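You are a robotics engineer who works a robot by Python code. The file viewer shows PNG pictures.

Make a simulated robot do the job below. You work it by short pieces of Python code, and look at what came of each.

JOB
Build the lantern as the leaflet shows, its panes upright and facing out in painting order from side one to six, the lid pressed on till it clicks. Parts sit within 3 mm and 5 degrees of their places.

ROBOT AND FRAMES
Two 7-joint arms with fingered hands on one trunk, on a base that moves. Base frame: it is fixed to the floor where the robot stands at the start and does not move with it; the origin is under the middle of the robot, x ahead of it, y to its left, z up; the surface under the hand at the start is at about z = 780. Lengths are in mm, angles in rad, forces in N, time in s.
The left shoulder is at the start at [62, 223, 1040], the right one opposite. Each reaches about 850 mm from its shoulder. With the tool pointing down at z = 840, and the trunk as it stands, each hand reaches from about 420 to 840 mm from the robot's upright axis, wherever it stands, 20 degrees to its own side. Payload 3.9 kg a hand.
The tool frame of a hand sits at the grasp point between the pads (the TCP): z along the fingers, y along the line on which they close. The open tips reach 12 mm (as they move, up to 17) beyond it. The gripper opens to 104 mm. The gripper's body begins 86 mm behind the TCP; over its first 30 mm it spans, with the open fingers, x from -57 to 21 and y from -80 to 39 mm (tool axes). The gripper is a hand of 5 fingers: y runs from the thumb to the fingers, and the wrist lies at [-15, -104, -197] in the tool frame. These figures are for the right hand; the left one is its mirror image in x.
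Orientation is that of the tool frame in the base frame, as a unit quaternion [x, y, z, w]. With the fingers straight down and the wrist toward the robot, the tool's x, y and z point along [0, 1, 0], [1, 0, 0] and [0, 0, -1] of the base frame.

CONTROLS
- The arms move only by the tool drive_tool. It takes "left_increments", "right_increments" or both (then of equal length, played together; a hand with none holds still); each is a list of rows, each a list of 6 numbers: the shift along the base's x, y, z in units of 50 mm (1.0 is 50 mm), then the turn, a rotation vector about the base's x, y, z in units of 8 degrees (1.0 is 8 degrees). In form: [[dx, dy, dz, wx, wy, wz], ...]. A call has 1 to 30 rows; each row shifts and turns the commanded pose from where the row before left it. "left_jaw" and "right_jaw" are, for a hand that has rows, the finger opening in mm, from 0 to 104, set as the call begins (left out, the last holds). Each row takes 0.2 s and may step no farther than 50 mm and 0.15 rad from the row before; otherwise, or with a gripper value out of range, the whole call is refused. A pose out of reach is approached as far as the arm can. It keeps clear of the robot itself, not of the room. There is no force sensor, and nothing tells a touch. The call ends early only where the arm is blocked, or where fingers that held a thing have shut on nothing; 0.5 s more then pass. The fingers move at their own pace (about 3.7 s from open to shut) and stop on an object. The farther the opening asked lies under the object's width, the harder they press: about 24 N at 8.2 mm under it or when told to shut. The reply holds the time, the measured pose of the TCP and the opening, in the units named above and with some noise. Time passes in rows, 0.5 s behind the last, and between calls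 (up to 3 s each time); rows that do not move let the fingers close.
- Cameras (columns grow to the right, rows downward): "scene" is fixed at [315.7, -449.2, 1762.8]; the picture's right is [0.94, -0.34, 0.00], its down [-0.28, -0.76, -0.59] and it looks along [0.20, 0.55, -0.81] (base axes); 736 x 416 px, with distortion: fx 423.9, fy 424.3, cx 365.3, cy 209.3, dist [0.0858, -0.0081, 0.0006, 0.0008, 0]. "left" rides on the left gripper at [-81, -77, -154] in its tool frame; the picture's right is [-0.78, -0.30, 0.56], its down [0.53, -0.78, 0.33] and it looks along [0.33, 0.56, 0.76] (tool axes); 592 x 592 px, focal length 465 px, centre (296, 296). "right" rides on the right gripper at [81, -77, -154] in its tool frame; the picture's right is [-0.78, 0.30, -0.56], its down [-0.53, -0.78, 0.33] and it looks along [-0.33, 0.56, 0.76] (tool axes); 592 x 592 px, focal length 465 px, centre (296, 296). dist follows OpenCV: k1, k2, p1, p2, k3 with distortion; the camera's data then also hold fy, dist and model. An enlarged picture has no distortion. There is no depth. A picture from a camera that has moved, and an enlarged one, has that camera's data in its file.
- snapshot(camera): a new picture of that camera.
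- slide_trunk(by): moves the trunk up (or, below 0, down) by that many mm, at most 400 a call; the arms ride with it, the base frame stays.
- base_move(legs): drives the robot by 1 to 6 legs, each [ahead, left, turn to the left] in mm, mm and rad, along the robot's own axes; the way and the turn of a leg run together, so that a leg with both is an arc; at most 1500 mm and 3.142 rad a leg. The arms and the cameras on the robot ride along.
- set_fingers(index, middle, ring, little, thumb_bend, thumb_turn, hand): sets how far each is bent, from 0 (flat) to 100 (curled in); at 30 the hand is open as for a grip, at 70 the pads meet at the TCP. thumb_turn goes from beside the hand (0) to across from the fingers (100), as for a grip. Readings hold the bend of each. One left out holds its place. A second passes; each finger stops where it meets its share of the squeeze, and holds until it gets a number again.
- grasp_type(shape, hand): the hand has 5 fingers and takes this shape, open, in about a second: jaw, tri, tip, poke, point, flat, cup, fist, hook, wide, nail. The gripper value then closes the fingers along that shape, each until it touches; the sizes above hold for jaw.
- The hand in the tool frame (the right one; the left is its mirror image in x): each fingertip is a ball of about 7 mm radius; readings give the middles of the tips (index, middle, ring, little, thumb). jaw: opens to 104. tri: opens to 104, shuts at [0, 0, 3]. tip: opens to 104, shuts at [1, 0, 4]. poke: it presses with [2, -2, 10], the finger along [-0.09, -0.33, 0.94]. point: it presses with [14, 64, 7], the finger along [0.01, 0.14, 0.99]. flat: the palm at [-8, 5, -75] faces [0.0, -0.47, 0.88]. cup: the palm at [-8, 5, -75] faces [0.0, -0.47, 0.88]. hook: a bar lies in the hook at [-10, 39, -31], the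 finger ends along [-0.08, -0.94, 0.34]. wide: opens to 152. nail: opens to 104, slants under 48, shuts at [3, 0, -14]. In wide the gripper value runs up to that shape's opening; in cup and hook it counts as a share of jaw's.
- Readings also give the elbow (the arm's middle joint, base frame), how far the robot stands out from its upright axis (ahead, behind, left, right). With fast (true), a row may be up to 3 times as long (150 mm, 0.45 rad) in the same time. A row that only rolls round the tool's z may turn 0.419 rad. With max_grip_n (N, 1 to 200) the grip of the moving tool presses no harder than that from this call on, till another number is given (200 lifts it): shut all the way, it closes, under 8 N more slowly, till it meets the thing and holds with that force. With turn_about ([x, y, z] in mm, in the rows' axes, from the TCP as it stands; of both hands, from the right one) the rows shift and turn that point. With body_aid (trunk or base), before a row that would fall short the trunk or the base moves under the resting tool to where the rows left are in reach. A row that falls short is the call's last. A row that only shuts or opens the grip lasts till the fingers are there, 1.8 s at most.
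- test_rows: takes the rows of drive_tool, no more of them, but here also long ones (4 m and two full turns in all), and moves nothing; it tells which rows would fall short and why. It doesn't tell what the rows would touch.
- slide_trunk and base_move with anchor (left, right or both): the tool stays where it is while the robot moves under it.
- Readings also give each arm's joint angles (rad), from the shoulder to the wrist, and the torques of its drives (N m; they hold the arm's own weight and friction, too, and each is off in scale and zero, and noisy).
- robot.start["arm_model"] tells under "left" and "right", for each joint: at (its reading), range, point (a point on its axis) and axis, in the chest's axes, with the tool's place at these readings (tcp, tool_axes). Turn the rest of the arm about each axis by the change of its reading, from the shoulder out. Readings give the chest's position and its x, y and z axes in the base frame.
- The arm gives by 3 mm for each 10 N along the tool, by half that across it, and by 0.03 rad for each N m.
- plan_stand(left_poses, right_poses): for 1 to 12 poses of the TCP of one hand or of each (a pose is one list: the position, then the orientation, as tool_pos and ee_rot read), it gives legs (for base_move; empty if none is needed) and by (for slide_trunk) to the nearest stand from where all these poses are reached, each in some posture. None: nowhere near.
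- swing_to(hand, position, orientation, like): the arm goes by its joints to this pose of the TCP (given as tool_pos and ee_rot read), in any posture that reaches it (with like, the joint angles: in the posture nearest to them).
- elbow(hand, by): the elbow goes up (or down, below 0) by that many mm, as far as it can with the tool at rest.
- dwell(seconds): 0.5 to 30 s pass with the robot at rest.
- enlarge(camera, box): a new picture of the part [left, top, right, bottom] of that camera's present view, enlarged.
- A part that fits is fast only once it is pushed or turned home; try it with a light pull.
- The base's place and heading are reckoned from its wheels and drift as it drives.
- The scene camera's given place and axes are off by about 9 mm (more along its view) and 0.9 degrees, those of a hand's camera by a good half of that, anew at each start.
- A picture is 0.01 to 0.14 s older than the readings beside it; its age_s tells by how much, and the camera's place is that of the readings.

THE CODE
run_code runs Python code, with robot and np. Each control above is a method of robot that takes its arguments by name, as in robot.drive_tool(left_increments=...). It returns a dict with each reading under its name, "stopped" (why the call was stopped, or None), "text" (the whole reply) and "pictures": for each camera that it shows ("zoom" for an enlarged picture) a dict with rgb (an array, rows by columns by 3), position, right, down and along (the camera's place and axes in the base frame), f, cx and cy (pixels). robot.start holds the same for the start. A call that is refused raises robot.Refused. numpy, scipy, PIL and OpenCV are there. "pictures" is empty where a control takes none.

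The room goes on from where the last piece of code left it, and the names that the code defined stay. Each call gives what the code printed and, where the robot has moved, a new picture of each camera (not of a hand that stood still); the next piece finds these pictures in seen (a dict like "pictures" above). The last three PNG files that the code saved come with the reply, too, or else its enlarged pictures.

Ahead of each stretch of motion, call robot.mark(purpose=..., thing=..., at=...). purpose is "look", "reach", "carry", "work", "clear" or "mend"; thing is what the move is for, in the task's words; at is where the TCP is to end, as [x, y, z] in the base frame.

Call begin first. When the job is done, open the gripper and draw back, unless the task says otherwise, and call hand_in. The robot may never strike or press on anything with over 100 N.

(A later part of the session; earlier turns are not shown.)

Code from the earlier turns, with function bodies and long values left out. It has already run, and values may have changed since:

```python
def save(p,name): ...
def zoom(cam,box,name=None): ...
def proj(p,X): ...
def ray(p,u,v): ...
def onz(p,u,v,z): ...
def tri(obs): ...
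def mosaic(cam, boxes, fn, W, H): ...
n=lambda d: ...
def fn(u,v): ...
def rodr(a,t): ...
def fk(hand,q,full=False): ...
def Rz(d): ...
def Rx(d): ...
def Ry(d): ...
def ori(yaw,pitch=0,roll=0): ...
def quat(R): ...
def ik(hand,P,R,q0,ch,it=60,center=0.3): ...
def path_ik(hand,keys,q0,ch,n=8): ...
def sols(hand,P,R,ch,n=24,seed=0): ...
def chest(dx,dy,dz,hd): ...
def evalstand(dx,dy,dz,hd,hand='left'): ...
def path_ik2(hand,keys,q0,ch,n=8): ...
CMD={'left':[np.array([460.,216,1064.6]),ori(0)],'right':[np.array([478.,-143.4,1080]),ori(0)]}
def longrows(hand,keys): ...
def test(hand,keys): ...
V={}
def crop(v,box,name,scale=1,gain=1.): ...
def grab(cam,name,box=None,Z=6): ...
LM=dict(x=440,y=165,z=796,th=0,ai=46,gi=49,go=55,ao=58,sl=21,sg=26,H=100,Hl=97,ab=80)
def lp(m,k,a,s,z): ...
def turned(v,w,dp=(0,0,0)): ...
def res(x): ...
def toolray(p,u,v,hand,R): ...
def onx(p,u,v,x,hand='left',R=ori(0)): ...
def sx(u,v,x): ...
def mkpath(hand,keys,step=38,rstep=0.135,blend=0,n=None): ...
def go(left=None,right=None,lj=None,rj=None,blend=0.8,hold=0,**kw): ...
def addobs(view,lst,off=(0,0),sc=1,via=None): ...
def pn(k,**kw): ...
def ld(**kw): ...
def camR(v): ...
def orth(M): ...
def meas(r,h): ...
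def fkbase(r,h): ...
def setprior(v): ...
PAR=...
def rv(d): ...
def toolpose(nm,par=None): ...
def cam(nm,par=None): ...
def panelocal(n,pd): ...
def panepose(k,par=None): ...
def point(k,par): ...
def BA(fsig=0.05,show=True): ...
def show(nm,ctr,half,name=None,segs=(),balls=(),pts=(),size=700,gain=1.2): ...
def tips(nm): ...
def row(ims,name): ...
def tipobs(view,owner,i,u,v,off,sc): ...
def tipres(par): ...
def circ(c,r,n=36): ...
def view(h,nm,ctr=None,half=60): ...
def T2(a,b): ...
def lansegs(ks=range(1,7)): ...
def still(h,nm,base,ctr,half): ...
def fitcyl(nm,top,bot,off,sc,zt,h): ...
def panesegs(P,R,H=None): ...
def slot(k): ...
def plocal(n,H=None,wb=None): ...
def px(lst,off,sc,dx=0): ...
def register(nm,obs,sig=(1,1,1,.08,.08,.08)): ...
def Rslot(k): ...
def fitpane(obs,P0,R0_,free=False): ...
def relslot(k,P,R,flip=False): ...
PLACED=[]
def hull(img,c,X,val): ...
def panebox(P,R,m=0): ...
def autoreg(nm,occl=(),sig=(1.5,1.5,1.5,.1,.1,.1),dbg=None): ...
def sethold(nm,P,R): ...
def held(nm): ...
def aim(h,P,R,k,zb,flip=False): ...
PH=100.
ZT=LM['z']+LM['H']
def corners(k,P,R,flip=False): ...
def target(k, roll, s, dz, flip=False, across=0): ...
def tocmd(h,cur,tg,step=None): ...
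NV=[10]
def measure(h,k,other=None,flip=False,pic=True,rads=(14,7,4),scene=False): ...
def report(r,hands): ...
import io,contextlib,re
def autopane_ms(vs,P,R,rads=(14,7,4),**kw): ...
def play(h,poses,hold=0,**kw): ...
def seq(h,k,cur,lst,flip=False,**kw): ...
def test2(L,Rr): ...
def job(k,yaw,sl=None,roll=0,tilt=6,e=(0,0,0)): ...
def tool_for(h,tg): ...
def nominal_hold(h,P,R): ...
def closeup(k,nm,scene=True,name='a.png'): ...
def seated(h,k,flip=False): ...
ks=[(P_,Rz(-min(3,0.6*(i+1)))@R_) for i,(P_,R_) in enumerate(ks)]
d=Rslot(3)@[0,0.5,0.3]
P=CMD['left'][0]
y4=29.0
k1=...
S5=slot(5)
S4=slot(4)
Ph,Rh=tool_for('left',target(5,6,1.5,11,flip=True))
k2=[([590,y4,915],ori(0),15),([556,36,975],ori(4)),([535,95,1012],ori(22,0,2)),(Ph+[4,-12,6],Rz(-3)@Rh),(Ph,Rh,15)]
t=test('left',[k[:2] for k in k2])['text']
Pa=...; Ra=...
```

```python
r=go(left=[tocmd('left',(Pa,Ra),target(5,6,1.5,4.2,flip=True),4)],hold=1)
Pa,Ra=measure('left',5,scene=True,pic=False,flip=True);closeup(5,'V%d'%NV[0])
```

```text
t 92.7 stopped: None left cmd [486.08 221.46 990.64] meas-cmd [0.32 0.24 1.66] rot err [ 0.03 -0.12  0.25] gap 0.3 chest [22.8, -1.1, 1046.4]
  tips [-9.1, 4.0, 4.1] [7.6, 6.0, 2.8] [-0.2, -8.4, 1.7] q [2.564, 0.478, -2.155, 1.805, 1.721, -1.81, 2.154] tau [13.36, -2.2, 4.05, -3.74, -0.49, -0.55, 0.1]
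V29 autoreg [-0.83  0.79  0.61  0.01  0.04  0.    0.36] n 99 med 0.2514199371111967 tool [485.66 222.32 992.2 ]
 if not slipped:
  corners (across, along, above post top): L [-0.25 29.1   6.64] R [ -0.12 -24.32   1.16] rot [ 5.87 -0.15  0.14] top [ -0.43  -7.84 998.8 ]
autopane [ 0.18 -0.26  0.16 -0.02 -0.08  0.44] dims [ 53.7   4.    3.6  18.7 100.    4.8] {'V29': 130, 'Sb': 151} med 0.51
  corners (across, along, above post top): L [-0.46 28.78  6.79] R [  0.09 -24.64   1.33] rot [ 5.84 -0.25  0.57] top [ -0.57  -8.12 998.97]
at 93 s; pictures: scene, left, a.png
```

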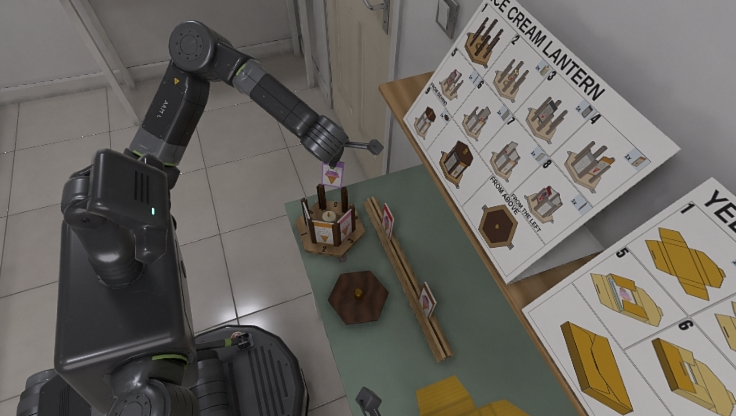

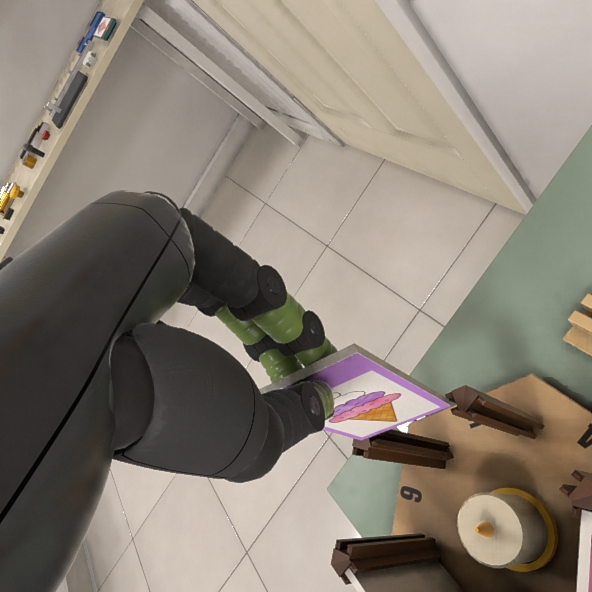

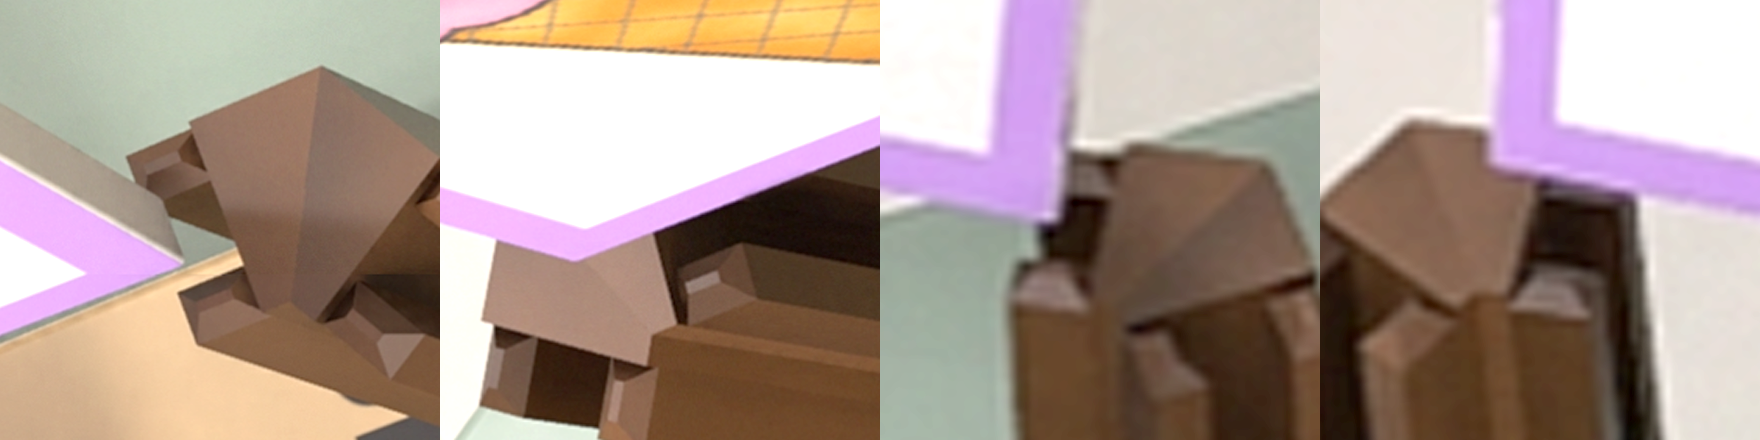

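```python
def LR(k,P,R,flip=False):
    Rs=Rslot(k)@Rz(180*flip);W=PAR['pd'][0];return [Rs.T@(P+R@[0,s*W/2,-PH]-slot(k))-[0,0,ZT] for s in(1,-1)]
def enter(k,flip=False,scene=True):
    global Pa,Ra
    seq('left',k,(Pa,Ra),[(5.9,1.1,2.2),(5.9,0.6,0.8),(5.9,-0.6,-0.1)],flip=flip)
    Pa,Ra=measure('left',k,scene=scene,pic=False,flip=flip);L,R=LR(k,Pa,Ra,flip)
    if abs(L[0])<0.9 and L[1]<27.1 and R[2]<-1.5:
        seq('left',k,(Pa,Ra),[(5.2,-0.45,-1.8),(4,-0.35,-4.5),(3,-0.2,-6.5)],flip=flip)
        Pa,Ra=measure('left',k,scene=scene,pic=False,flip=flip)
    closeup(k,'V%d'%NV[0],scene)
enter(5,True)
```

```text
t 93.6 stopped: None left cmd [488.74 220.55 986.46] meas-cmd [0.26 0.85 3.44] rot err [ 0.02 -0.12  0.24] gap 0.3 chest [22.8, -1.1, 1046.4]
  tips [-9.1, 4.0, 4.1] [7.6, 6.0, 2.8] [-0.2, -8.4, 1.7] q [2.552, 0.48, -2.155, 1.798, 1.714, -1.799, 2.145] tau [12.73, -2.03, 4.1, -4.09, -0.61, -0.39, 0.07]
V30 autoreg [-0.49  1.4  -1.98 -0.06  0.1  -0.38 -0.57] n 83 med 0.5373046795302568 tool [488.69 222.28 986.22]
 if not slipped:
  corners (across, along, above post top): L [ 0.73 26.26  0.86] R [  0.41 -27.16  -4.67] rot [ 5.91  0.23 -0.33] top [  0.94 -10.75 992.99]
autopane [ 0.23 -0.52  0.69  0.65 -0.02  0.  ] dims [ 53.7   4.    3.6  18.7 100.    4.8] {'V30': 130, 'Sb': 151} med 0.54
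  corners (across, along, above post top): L [ 0.44 26.89  1.98] R [  0.11 -26.46  -4.16] rot [ 6.56  0.21 -0.33] top [  0.61 -11.21 993.68]
t 94.6 stopped: None left cmd [483.83 222.69 981.53] meas-cmd [-0.13  0.61  0.17] rot err [ 0.12 -0.   -0.14] gap 0.9 chest [22.9, -1.2, 1046.4]
  tips [-9.1, 4.0, 4.1] [9.0, 6.1, 2.6] [-0.2, -8.4, 1.7] q [2.566, 0.52, -2.154, 1.874, 1.686, -1.766, 2.215] tau [13.16, -1.63, 4.31, -3.6, -0.59, -0.35, 0.13]
V31 autoreg [-0.5   0.28  0.4   0.    0.13 -0.04  0.44] n 99 med 0.32580924411579876 tool [483.51 223.05 982.32]
 if not slipped:
  corners (across, along, above post top): L [-1.19 26.46 -3.91] R [ -1.17 -27.15  -6.9 ] rot [ 3.18 -0.08  0.01] top [ -1.32  -5.9  989.87]
autopane [-0.26  0.29 -0.64  0.05 -1.86  1.09] dims [ 53.7   4.    3.6  18.7 100.    4.8] {'V31': 122, 'Sb': 155} med 0.69
  corners (across, along, above post top): L [-0.42 26.94 -4.52] R [  0.62 -26.66  -7.55] rot [ 3.24 -0.77  1.08] top [ -1.2   -5.53 989.23]
at 95 s; pictures: scene, left, a.png
```

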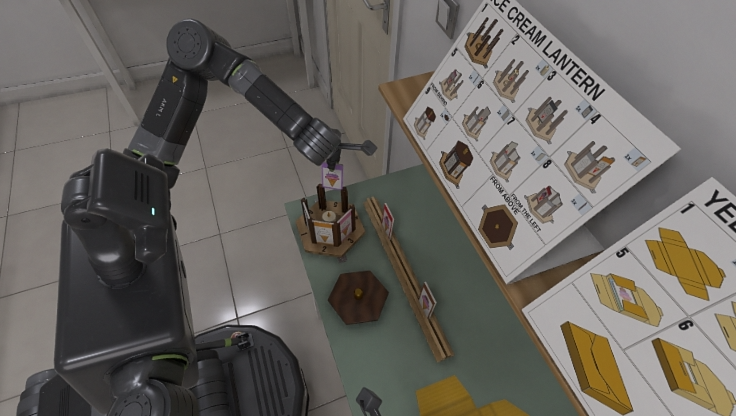

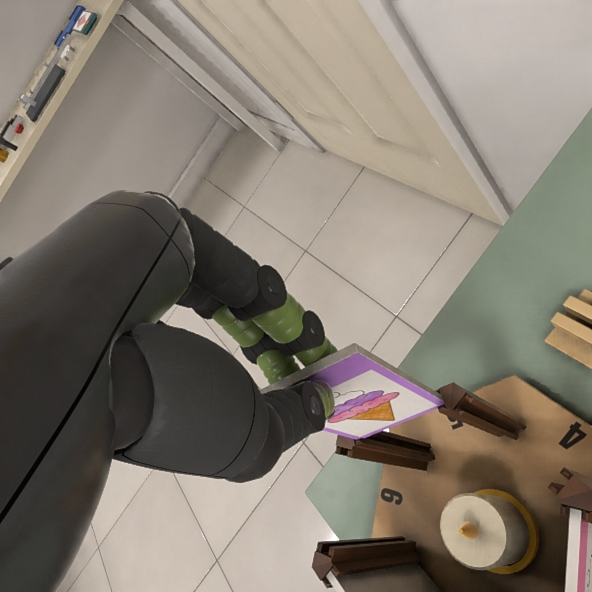

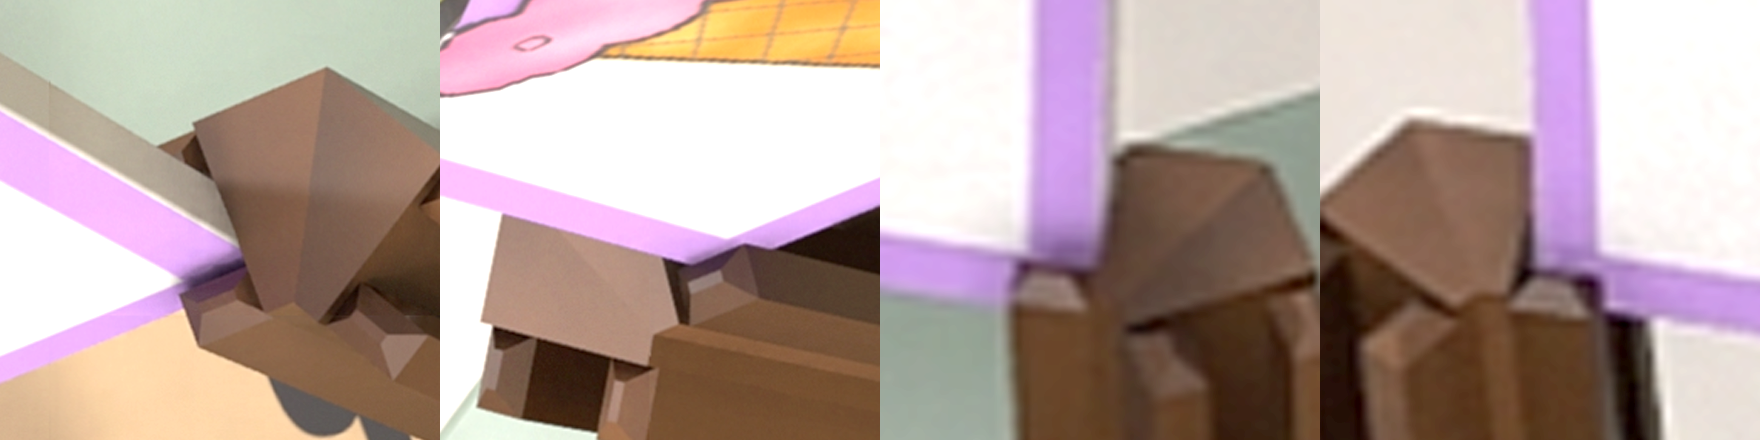

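```python
_autoreg=autoreg
def autoreg(nm,occl=(),**kw):
    best=None;P0=V[nm]['P0'].copy()
    for d in[(0,0,0),(0,0,1.5),(0,0,-1.5),(1,1,0),(-1,1,0),(1,-1,0),(-1,-1,0)]:
        V[nm]['P0']=P0+d;PAR['v'+nm]=np.zeros(6);b=io.StringIO()
        with contextlib.redirect_stdout(b): _autoreg(nm,occl,**kw)
        t=b.getvalue();n=int(t.split(' n ')[1].split()[0]);m=float(t.split('med')[1].split()[0]);sc=n/(1+2*m)
        if best is None or sc>best[0]:best=(sc,V[nm]['P0'],PAR['v'+nm].copy(),t)
        if m<0.35 and np.abs(PAR['v'+nm][3:]).max()<0.22:break
    V[nm]['P0']=best[1];PAR['v'+nm]=best[2];print(best[3],end='')
FIN=[(2.1,0.2,-9.5),(1.1,0.2,-14),(0.3,0.1,-21)]+[(0,0,-d) for d in(32,46,61,76,88,96,100.5,102.4)]
r=seq('left',5,(Pa,Ra),FIN,flip=True)
seated('left',5,True)
```

```text
t 97.1 stopped: None left cmd [479.97 226.16 885.3 ] meas-cmd [-0.37  0.14  2.  ] rot err [-0.08  0.16  0.08] gap 0.2 chest [24.5, -1.2, 1046.1]
  tips [-10.1, 4.8, 3.6] [9.0, 6.1, 2.6] [-1.4, -8.5, 1.8] q [2.412, 0.557, -2.232, 2.023, 1.511, -1.609, 2.429] tau [12.42, -1.7, 4.14, -3.17, -0.54, -0.29, 0.04]
V32 autoreg [0.12 1.16 0.33 0.06 0.06 0.02 0.29] n 103 med 0.41955816624476827 tool [479.29 226.47 886.72]
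  corners (across, along, above post top): L [  -0.54   27.06 -101.74] R [  -0.25  -26.64 -101.73] rot [-0.02  0.09  0.31] top [ -0.23   0.24 893.69]
V32 None off (1240, 1581) scale 0.39
Sb None off (1845, 1031) scale 1.94
at 97 s; pictures: scene, left, a.png
```

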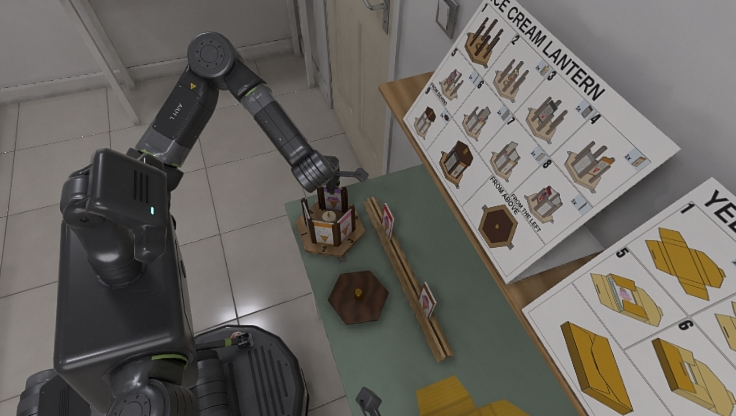

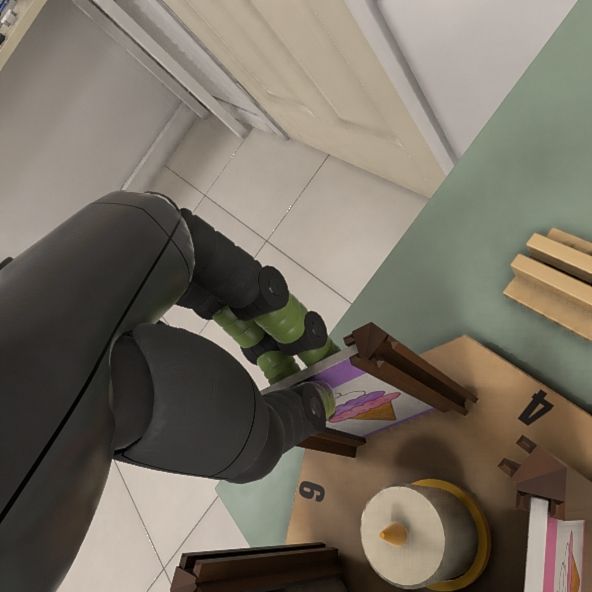

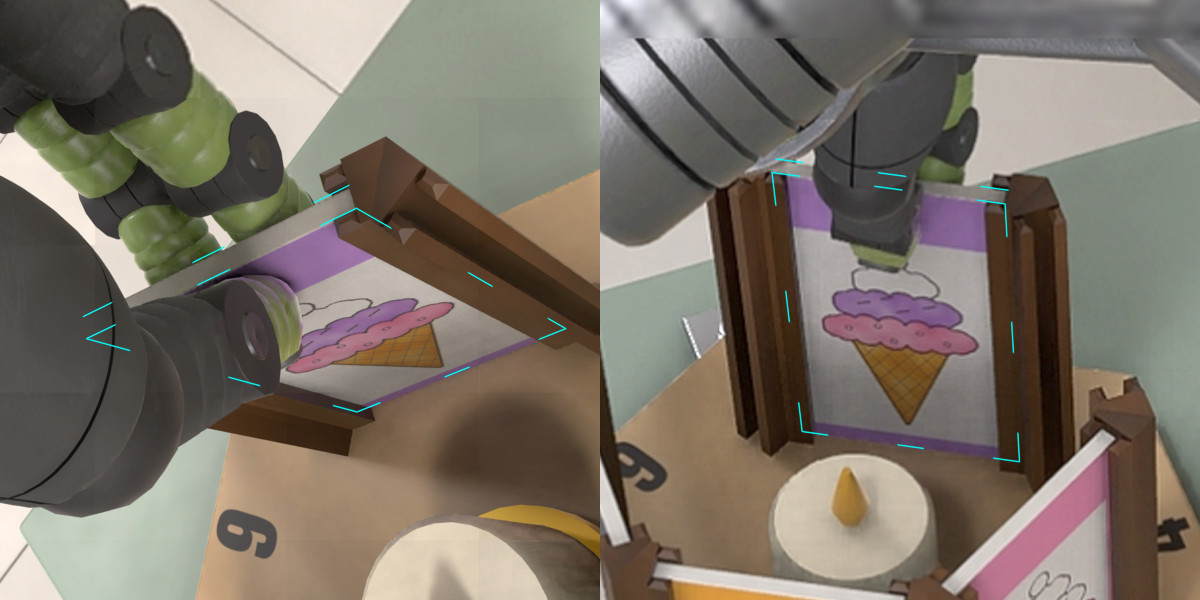

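```python
P=CMD['left'][0];G=slot(5)+Rslot(5)@[0.6,0,0]+[0,-0.3,0];ye=-120+LM['th']
ks=[(P+[0,0,12],Rz(-2)@CMD['left'][1]),(P+[0,0,28],ori(60)),(G+[0,0,922],ori(54))]
ks+=[(G+[0,0,922],ori(a)) for a in np.linspace(54,ye+6,13)[1:]]+[(G+[0,0,914],ori(ye)),(G+[0,0,901],ori(ye)),(G+[0,0,890],ori(ye)),(G+[0,0,885],ori(ye))]
t=test('left',ks)['text'];print(t)
if t.startswith('every'):
    robot.mark(purpose='clear',thing='purple pane',at=(G+[0,0,922]).tolist())
    r=go(left=[(P,None)],lj=24)
    robot.mark(purpose='reach',thing='purple pane (side four), thumb on its back',at=(G+[0,0,885]).tolist())
    r=play('left',ks)
    nominal_hold('left',slot(5)+[0,0,LM['z']+PH],Rslot(5))
    seated('left',5)
```

```text
every row is in reach
left fingertips at the last pose, as now bent (base frame): [[468.0, 226.0, 883.0], [484.0, 214.0, 884.0], [503.0, 215.0, 952.0], [514.0, 211.0, 958.0], [483.0, 232.0, 885.0]]
t 98.9 stopped: None left cmd [479.97 226.16 885.3 ] meas-cmd [-0.07  0.24  1.8 ] rot err [-0.11  0.05  0.19] gap 23.9 chest [24.5, -1.3, 1046.1]
  tips [-9.5, 18.9, 2.8] [8.9, 19.3, 4.1] [0.2, -20.4, 3.1] q [2.412, 0.559, -2.234, 2.023, 1.511, -1.607, 2.428] tau [13.09, -2.19, 4.35, -2.82, -0.45, -0.52, 0.08]
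t 103.2 stopped: None left cmd [479.17 224.3  885.  ] meas-cmd [0.13 1.   1.8 ] rot err [-0.11  0.03  0.18] gap 23.9 chest [24.7, -0.7, 1046.1]
  tips [-9.5, 18.9, 2.8] [8.9, 19.3, 4.1] [0.2, -20.4, 3.1] q [2.009, 0.873, -1.82, 1.489, 2.386, -1.494, -1.532] tau [14.39, -2.43, 5.99, -1.11, 0.82, 0.14, 0.11]
V33 autoreg [-0.69  0.47  0.45 -0.02 -0.01 -0.02 -0.  ] n 45 med 0.11953146299521195 tool [478.67 225.26 886.42]
  corners (across, along, above post top): L [  -0.52   25.97 -101.75] R [  -0.3   -27.73 -101.78] rot [ 0.03 -0.11  0.23] top [ -0.6   -0.92 893.66]
V33 None off (1221, 1574) scale 0.39
Sb None off (1845, 1031) scale 1.94
at 103 s; pictures: scene, left, a.png
```

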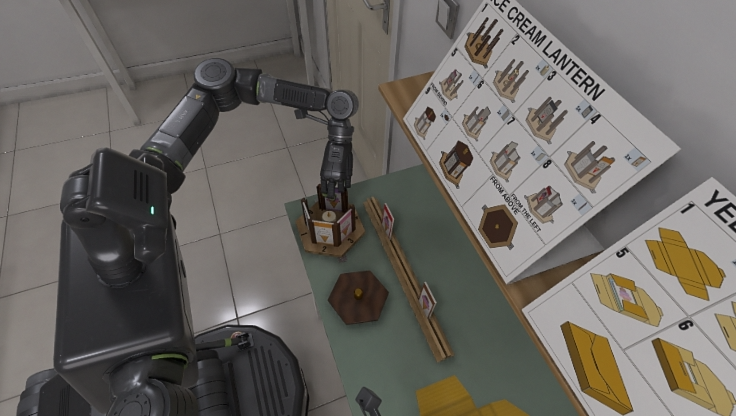

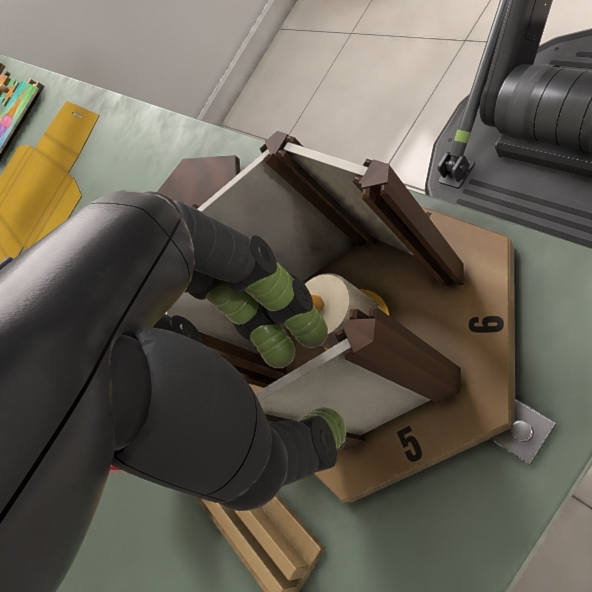

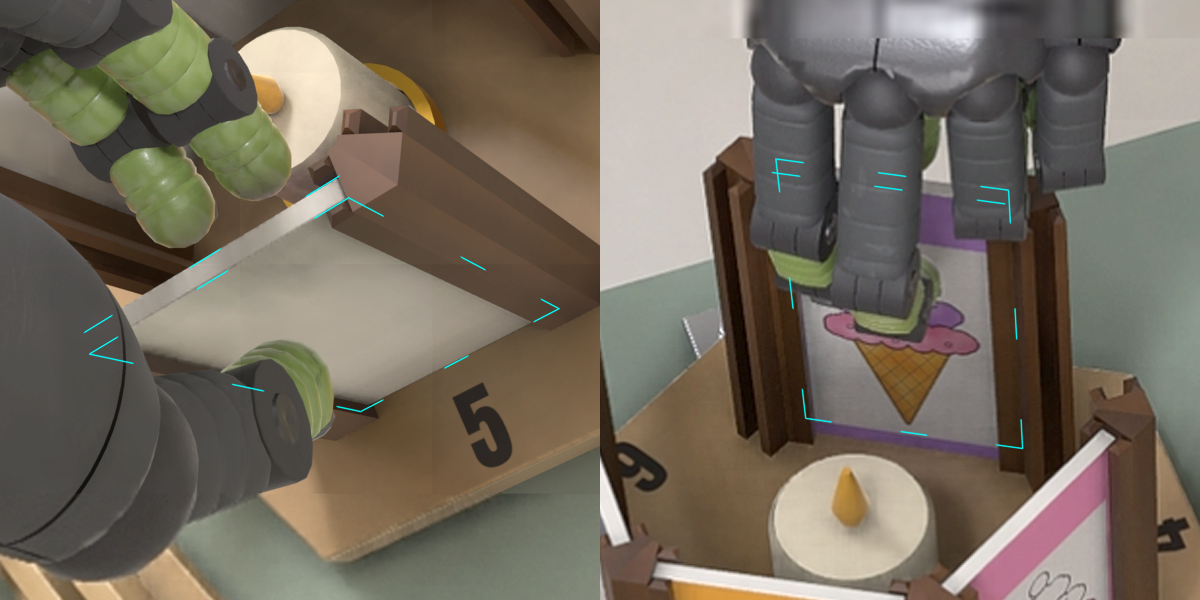

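```python
r=go(left=[(CMD['left'][0],None)],lj=0,max_grip_n=14,hold=1)
sethold('V33',slot(5)+[0,0,LM['z']+PH],Rslot(5)@Rz(180))
robot.mark(purpose='carry',thing='purple pane (side four)',at=(slot(4)+[0,0,886]).tolist())
P,R=CMD['left']
r=play('left',[(P+[0,0,d],R) for d in(5,16,32,50,68,86,103,116)])
Pa,Ra=measure('left',5,scene=True,flip=True)
```

```text
t 105.2 stopped: None left cmd [479.17 224.3  885.  ] meas-cmd [0.63 0.5  1.  ] rot err [-0.22  0.06  0.18] gap 0.0 chest [24.4, -1.0, 1046.1]
  tips [-9.2, 4.9, 4.4] [9.0, 4.6, 3.7] [-0.3, -8.8, 2.0] q [2.009, 0.873, -1.82, 1.491, 2.388, -1.492, -1.532] tau [14.75, -1.18, 6.23, -2.38, 0.39, 0.13, 0.03]
t 107.2 stopped: None left cmd [ 479.17  224.3  1001.  ] meas-cmd [ 0.43 -0.9   2.7 ] rot err [-0.11  0.03  0.18] gap 0.0 chest [24.5, -0.9, 1046.4]
  tips [-8.3, 4.4, 5.5] [9.0, 4.6, 3.7] [-0.3, -8.8, 2.0] q [2.187, 0.81, -1.751, 1.361, 2.489, -1.705, -1.424] tau [14.68, -3.74, 5.79, -2.23, 0.91, 0.02, 0.11]
V34 autoreg [-0.83  0.39  1.2  -0.02  0.01  0.01  0.42] n 78 med 0.11067150398578572 tool [ 479.01  224.44 1003.98]
 if not slipped:
  corners (across, along, above post top): L [-0.51 26.13 15.37] R [ -0.5  -27.57  15.38] rot [-0.01 -0.02  0.02] top [  -0.55   -0.71 1010.81]
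autopane [ 1.01  0.87  0.95  0.01 -3.83  3.3 ] dims [ 53.7   4.    3.6  18.7 100.    4.8] {'V34': 74, 'Sb': 145} med 0.49
  corners (across, along, above post top): L [ 7.75 25.42 16.5 ] R [  7.11 -28.27  16.61] rot [-0.13 -3.85 -0.68] top [   0.71   -1.15 1011.76]
V34 None off (1509, 1752) scale 0.42
Sb None off (1895, 1006) scale 2.89
at 107 s; pictures: scene, left, a.png
```

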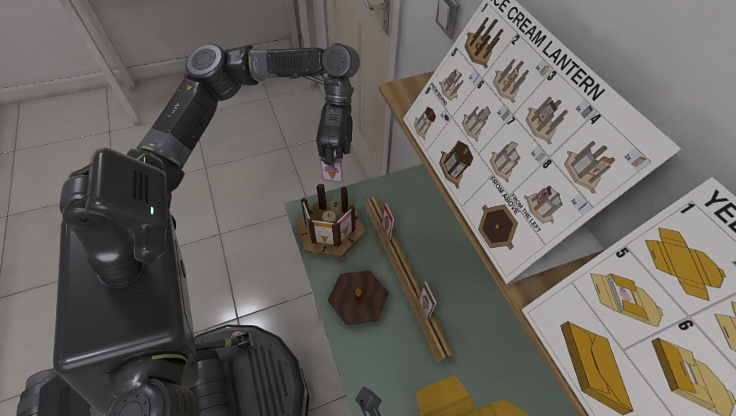

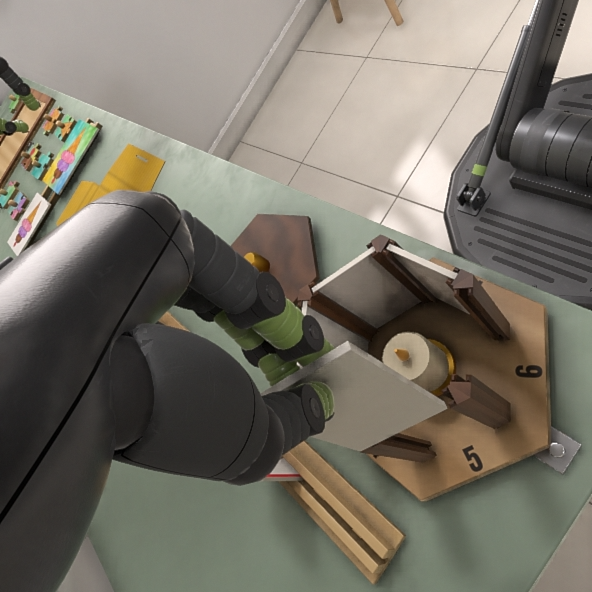

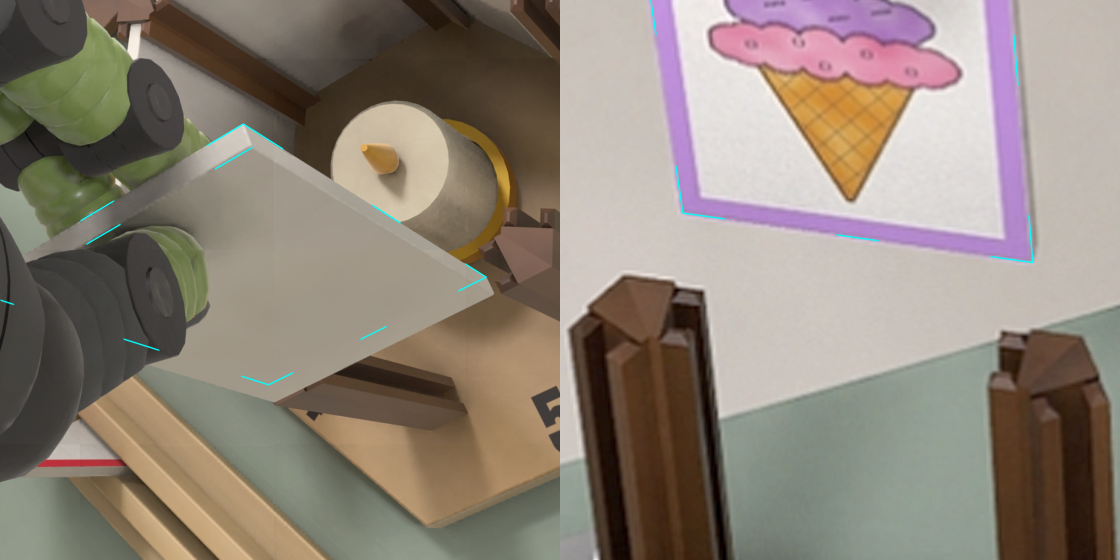

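```python
Ph,Rh=tocmd('left',(Pa,Ra),target(4,6,1.5,11))
k2=[(Ph+[-2,3,6],Rz(-4)@Rh),(Ph,Rh,15)]
t=test('left',[k[:2] for k in k2]+[tocmd('left',(Pa,Ra),target(4,0,0,-102))])['text'];print(t)
if t.startswith('every'):
    r=go(left=k2)
    Pa,Ra=measure('left',4,scene=True)
```

```text
every row is in reach
left fingertips at the last pose, as now bent (base frame): [[514.0, 168.0, 880.0], [515.0, 185.0, 881.0], [500.0, 201.0, 949.0], [499.0, 213.0, 954.0], [501.0, 175.0, 882.0]]
t 111.8 stopped: None left cmd [510.   183.55 995.42] meas-cmd [ 0.8  -0.65  1.88] rot err [ 0.13 -0.23 -0.08] gap 0.0 chest [24.5, -0.9, 1045.6]
  tips [-9.7, 2.5, 4.4] [7.2, 5.3, 3.9] [-1.1, -9.0, 2.8] q [2.588, 0.883, -2.089, 2.058, 1.457, -1.094, 1.255] tau [10.65, -5.18, 5.4, -3.35, -0.64, 0.45, 0.1]
V35 autoreg [ 0.57  1.    0.27  0.05  0.01  0.08 -0.32] n 81 med 0.5326594131671145 tool [510.16 183.37 996.66]
 if not slipped:
  corners (across, along, above post top): L [-0.59 28.21 11.95] R [ -0.78 -25.21   6.5 ] rot [ 5.82  0.18 -0.19] top [  -0.38   -8.65 1004.14]
autopane [ 0.49 -0.67 -0.54  1.86 -3.79 -3.76] dims [ 53.7   4.    3.6  18.7 100.    4.8] {'V35': 91, 'Sb': 107} med 0.36
  corners (across, along, above post top): L [ 7.37 31.68 12.87] R [  3.72 -21.4    5.6 ] rot [ 7.67 -3.41 -4.14] top [  -0.87   -7.97 1003.6 ]
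V35 None off (1477, 1790) scale 0.41
Sb None off (1992, 1070) scale 2.84
at 112 s; pictures: scene, left, a.png
```

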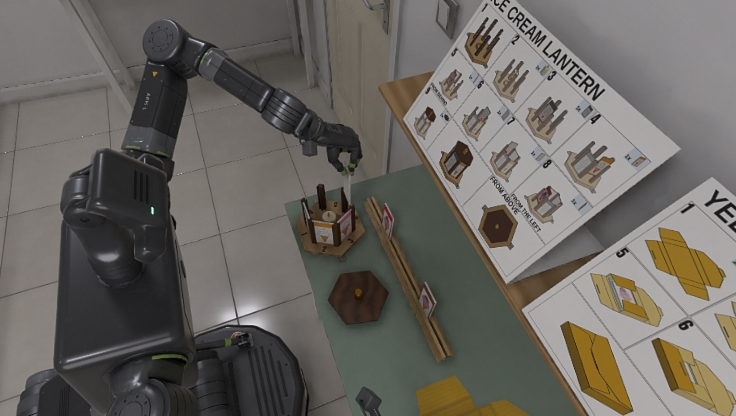

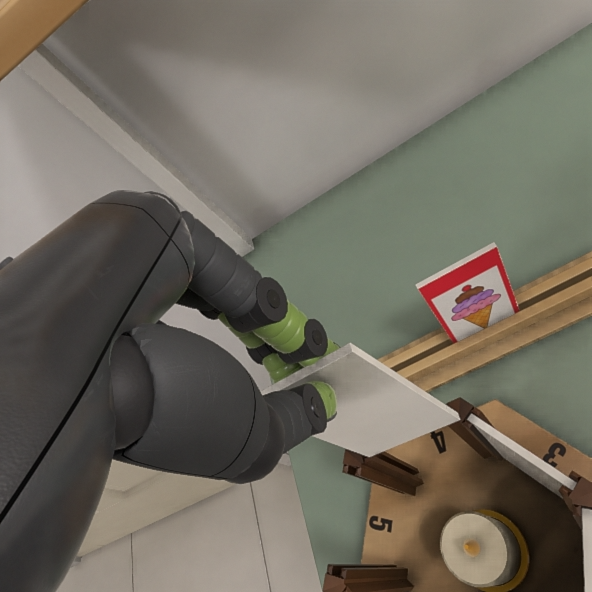

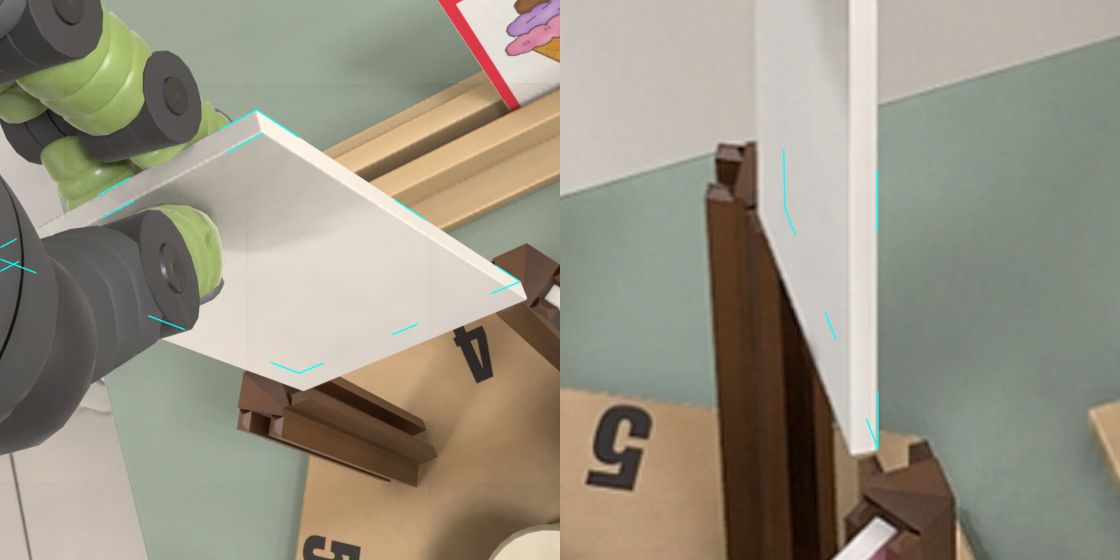

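```python
r=go(left=[tocmd('left',(Pa,Ra),target(4,6,1.5,4.6),3)],hold=1)
Pa,Ra=measure('left',4,scene=True,pic=False);closeup(4,'V%d'%NV[0])
```

```text
t 113.1 stopped: None left cmd [509.65 184.89 991.37] meas-cmd [-0.55 -0.39  1.03] rot err [-0.06  0.1  -0.13] gap 0.0 chest [24.4, -0.9, 1045.6]
  tips [-9.7, 2.5, 4.4] [7.2, 5.3, 3.9] [-1.1, -9.0, 2.8] q [2.597, 0.862, -2.105, 2.114, 1.351, -1.138, 1.403] tau [10.47, -4.04, 5.21, -3.92, -0.63, 0.33, 0.03]
V36 autoreg [-1.09 -0.9   0.14  0.05  0.04  0.14 -0.29] n 79 med 0.61181163474002 tool [509.53 184.67 992.08]
 if not slipped:
  corners (across, along, above post top): L [ 0.8  28.46  6.99] R [  0.77 -24.93   1.23] rot [ 6.15 -0.34 -0.05] top [  0.19  -8.95 998.96]
autopane [-0.09 -0.07  0.19 -0.    0.02 -2.05] dims [ 53.7   4.    3.6  18.7 100.    4.8] {'V36': 90, 'Sb': 103} med 0.45
  corners (across, along, above post top): L [ 0.88 28.53  7.18] R [  0.81 -24.86   1.43] rot [ 6.15 -0.32 -0.09] top [  0.27  -8.89 999.16]
at 113 s; pictures: scene, left, a.png
```

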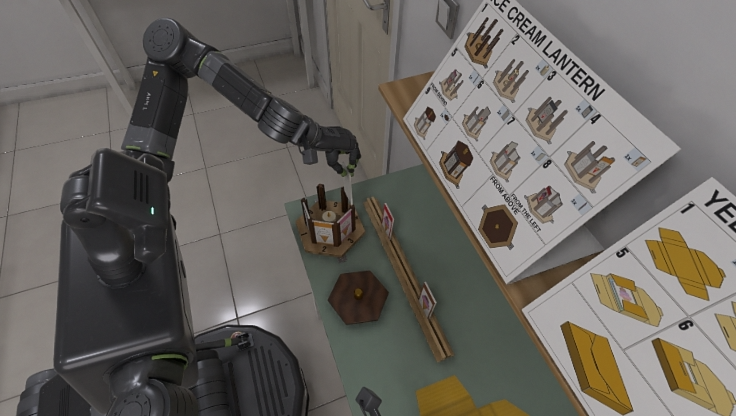

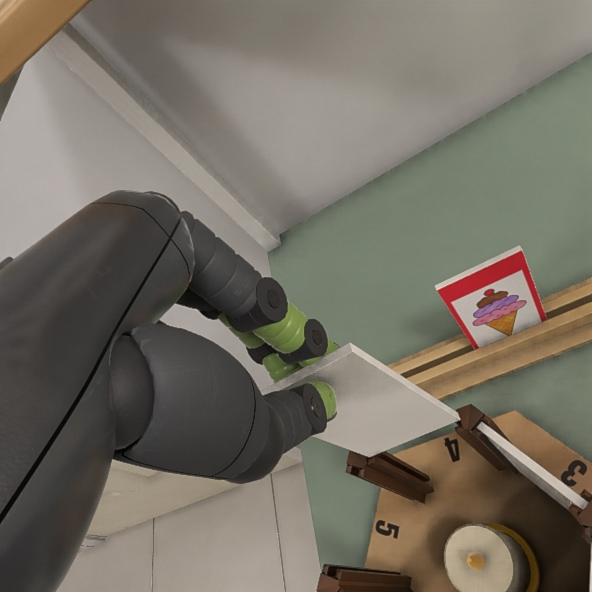

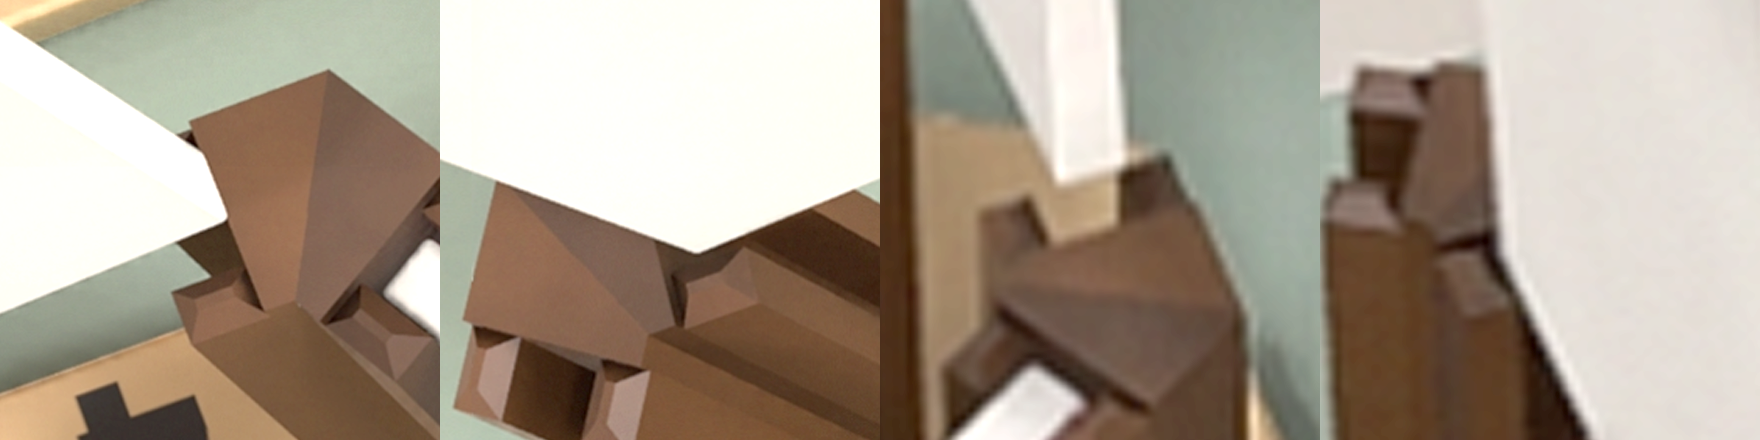

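```python
enter(4)
```

```text
t 114.2 stopped: None left cmd [509.96 186.93 987.02] meas-cmd [ 0.44 -0.73  0.88] rot err [ 0.35  0.28 -0.35] gap 0.0 chest [24.5, -0.9, 1045.6]
  tips [-10.5, 4.3, 4.7] [7.2, 5.3, 3.9] [-1.1, -9.0, 2.8] q [2.59, 0.862, -2.11, 2.119, 1.333, -1.14, 1.41] tau [10.5, -4.01, 5.16, -4.03, -0.73, 0.27, 0.04]
V37 autoreg [ 0.33  0.38  0.09  0.04  0.05  0.15 -0.28] n 87 med 0.5609697728064753 tool [509.78 186.09 987.48]
 if not slipped:
  corners (across, along, above post top): L [ 0.43 26.27  2.23] R [  0.33 -27.18  -3.02] rot [ 5.62 -0.19 -0.12] top [  0.03 -10.24 994.55]
autopane [-0.21 -0.26  0.17 -0.05  3.48  1.24] dims [ 53.7   4.    3.6  18.7 100.    4.8] {'V37': 89, 'Sb': 99} med 0.32
  corners (across, along, above post top): L [-0.77 26.38  2.35] R [  0.29 -27.06  -2.83] rot [5.53 0.22 1.14] top [  0.25  -9.98 994.72]
t 115.2 stopped: None left cmd [510.21 182.67 981.1 ] meas-cmd [-0.11 -0.17  1.2 ] rot err [ 0.    0.14 -0.28] gap 0.0 chest [24.4, -1.0, 1045.6]
  tips [-10.5, 4.3, 4.7] [7.2, 5.3, 3.9] [-1.1, -9.0, 2.8] q [2.58, 0.836, -2.114, 2.122, 1.318, -1.148, 1.403] tau [10.52, -3.92, 5.05, -3.41, -0.84, 0.23, 0.12]
V38 autoreg [ 0.25  0.95  0.19  0.08 -0.    0.11 -0.07] n 97 med 0.3675354660844929 tool [509.82 182.35 982.2 ]
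 if not slipped:
  corners (across, along, above post top): L [ 0.01 26.41 -4.3 ] R [ -0.05 -27.21  -7.3 ] rot [ 3.21  0.13 -0.06] top [  0.21  -6.   989.47]
autopane [ 0.01  0.03 -0.04  0.2   0.17 -2.08] dims [ 53.7   4.    3.6  18.7 100.    4.8] {'V38': 89, 'Sb': 104} med 0.45
  corners (across, along, above post top): L [-0.26 26.72 -4.23] R [ -0.4  -26.88  -7.42] rot [ 3.41  0.31 -0.14] top [  0.2   -6.03 989.43]
at 115 s; pictures: scene, left, a.png
```

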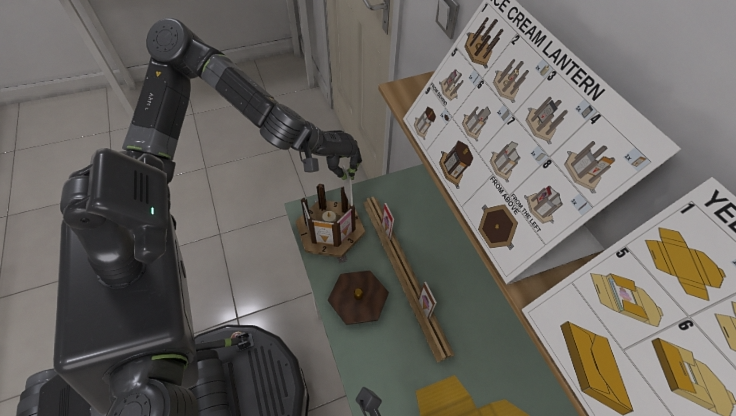

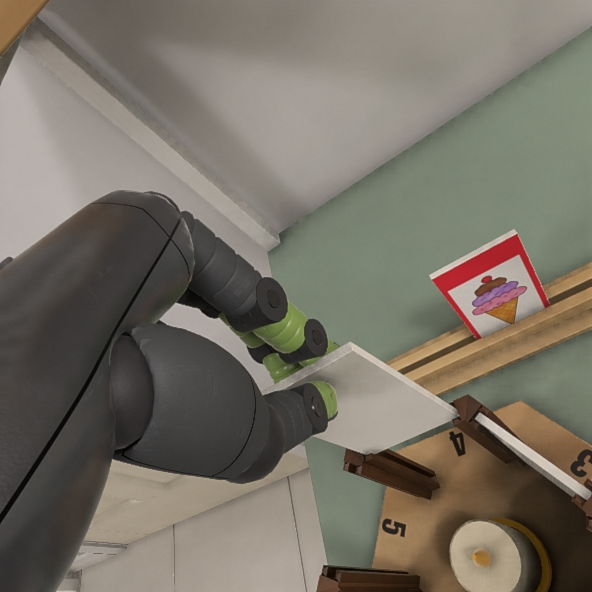

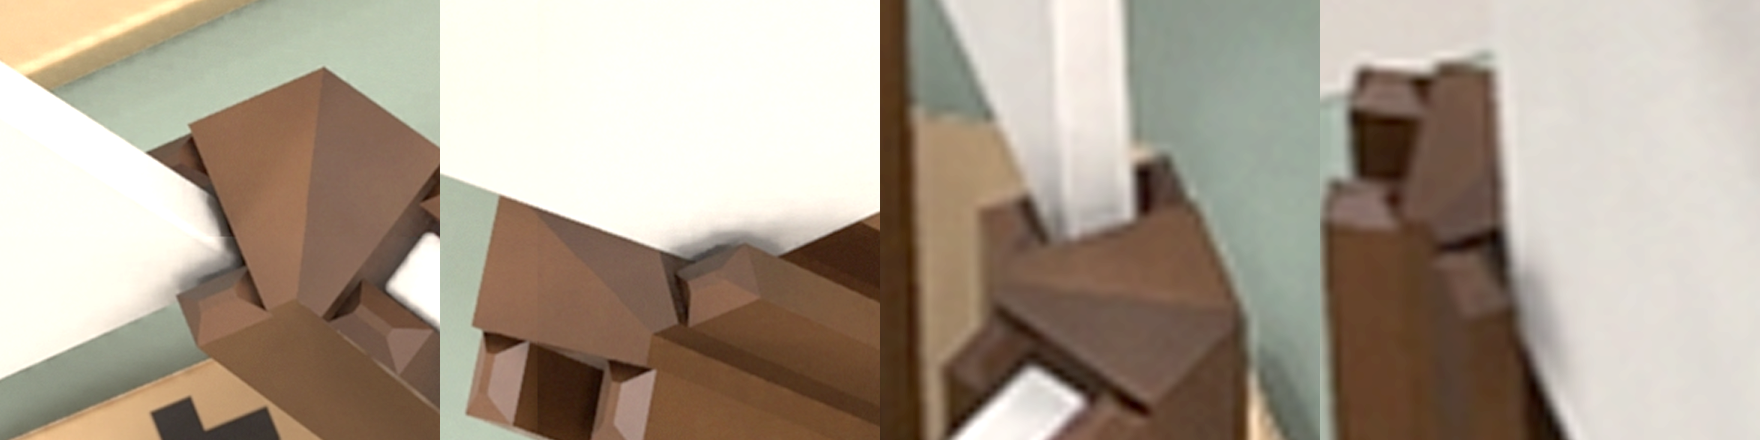

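```python
r=seq('left',4,(Pa,Ra),FIN)
seated('left',4)
```

```text
t 117.8 stopped: None left cmd [510.39 177.15 884.7 ] meas-cmd [-0.09 -1.25  3.  ] rot err [-0.03 -0.06  0.12] gap 0.0 chest [22.8, -0.5, 1047.5]
  tips [-10.0, 3.1, 4.0] [7.2, 5.3, 3.9] [-1.2, -9.8, 3.6] q [2.335, 0.792, -2.145, 2.197, 0.997, -1.176, 1.618] tau [10.91, -2.72, 4.85, -1.91, -0.61, 0.01, 0.03]
V39 autoreg [-1.25  0.19 -1.41  0.06  0.03  0.03  0.27] n 106 med 0.31469957177253693 tool [509.47 176.99 886.08]
  corners (across, along, above post top): L [   0.01   26.85 -102.05] R [   0.28  -26.85 -102.18] rot [0.14 0.24 0.28] top [  0.57  -0.23 893.31]
V39 None off (1240, 1603) scale 0.38
Sb None off (1936, 1093) scale 1.91
at 118 s; pictures: scene, left, a.png
```

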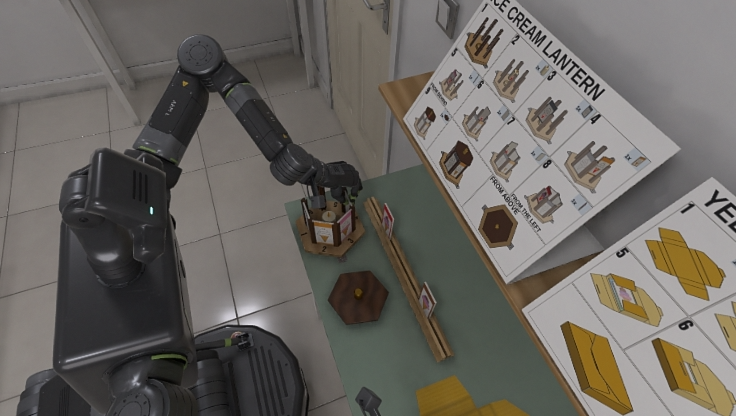

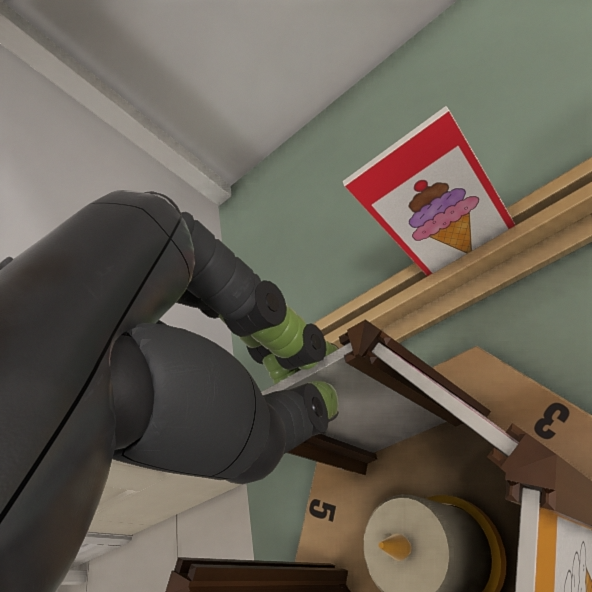

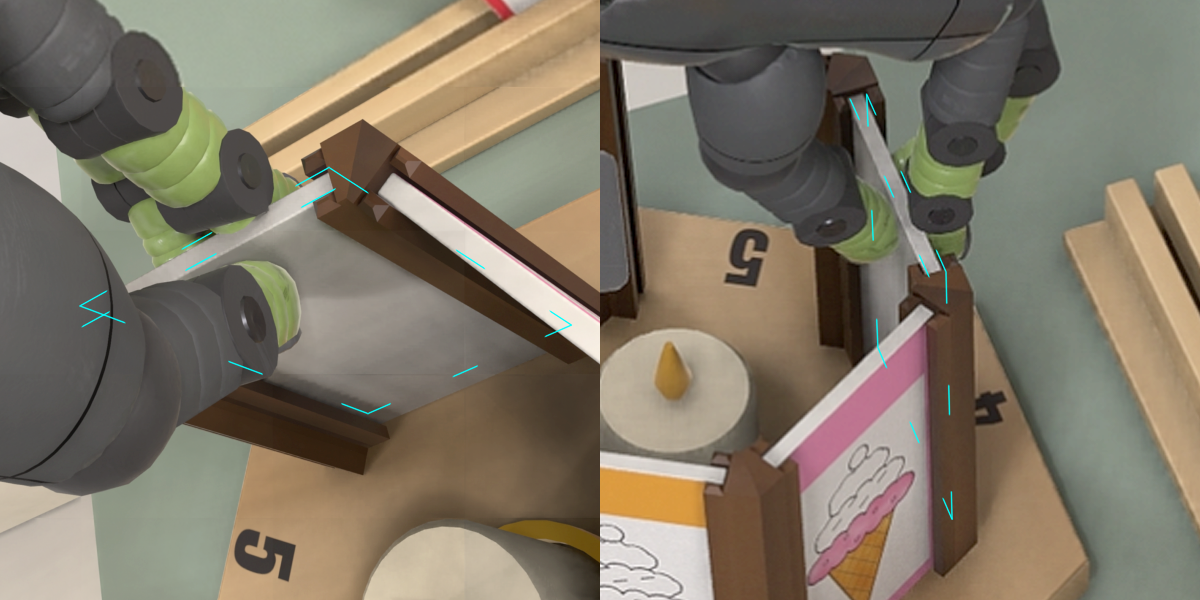

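```python
PLACED[:]=[1,2,3,4]
P=CMD['left'][0];y5=-129.3
k1=[(P+[0,0,38],CMD['left'][1],22),([535,120,938],ori(0)),([587,y5+18,932],ori(0)),([590,y5,906],ori(0),22),([590,y5,877.2],ori(0),16)]
k2=[([590,y5,915],ori(0),15),([548,-100,972],ori(-12)),([490,60,1012],ori(-65,0,3))]
t=test('left',[k[:2] for k in k1+k2]+[(slot(5)+[0,0,1000],ori(-120,0,6))])['text'];print(t)
if t.startswith('every'):
    robot.mark(purpose='clear',thing='purple pane (side four)',at=(P+[0,0,38]).tolist())
    r=go(left=[(P,None)],lj=22)
    robot.mark(purpose='reach',thing='brown pane (side five)',at=[590,y5,877])
    r=go(left=k1,lj=30)
    view('left','L2',[590,y5,860],70)
    show('L2',[590,y5,870],60,'a.png',segs=panesegs(*panepose(5)),size=400)
```

```text
every row is in reach
left fingertips at the last pose, as now bent (base frame): [[470.0, 228.0, 996.0], [484.0, 217.0, 998.0], [498.0, 219.0, 1069.0], [508.0, 215.0, 1075.0], [484.0, 234.0, 998.0]]
t 119.6 stopped: None left cmd [510.39 177.15 884.7 ] meas-cmd [-0.79 -1.15  1.7 ] rot err [-0.02 -0.06 -0.04] gap 21.5 chest [23.2, -0.6, 1047.4]
  tips [-8.4, 17.4, 4.5] [9.2, 17.6, 3.4] [0.5, -19.1, 2.7] q [2.334, 0.792, -2.147, 2.197, 0.993, -1.176, 1.62] tau [12.24, -2.97, 5.3, -2.35, -0.74, -0.01, 0.09]
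t 122.9 stopped: None left cmd [ 590.  -129.3  877.2] meas-cmd [-1.2 -0.3  0.9] rot err [ 0.08 -0.08 -0.32] gap 28.7 chest [23.9, -2.6, 1046.3]
  tips [-8.5, 22.4, 4.2] [9.4, 21.9, 4.6] [0.3, -22.3, 2.7] q [1.96, -0.096, -1.744, 1.222, 1.189, -1.312, 1.401] tau [16.6, 1.05, 5.05, -2.1, -0.65, 0.22, 0.12]
L2 a.png off (991, 1398) scale 0.22
at 123 s; pictures: scene, left, a.png
```

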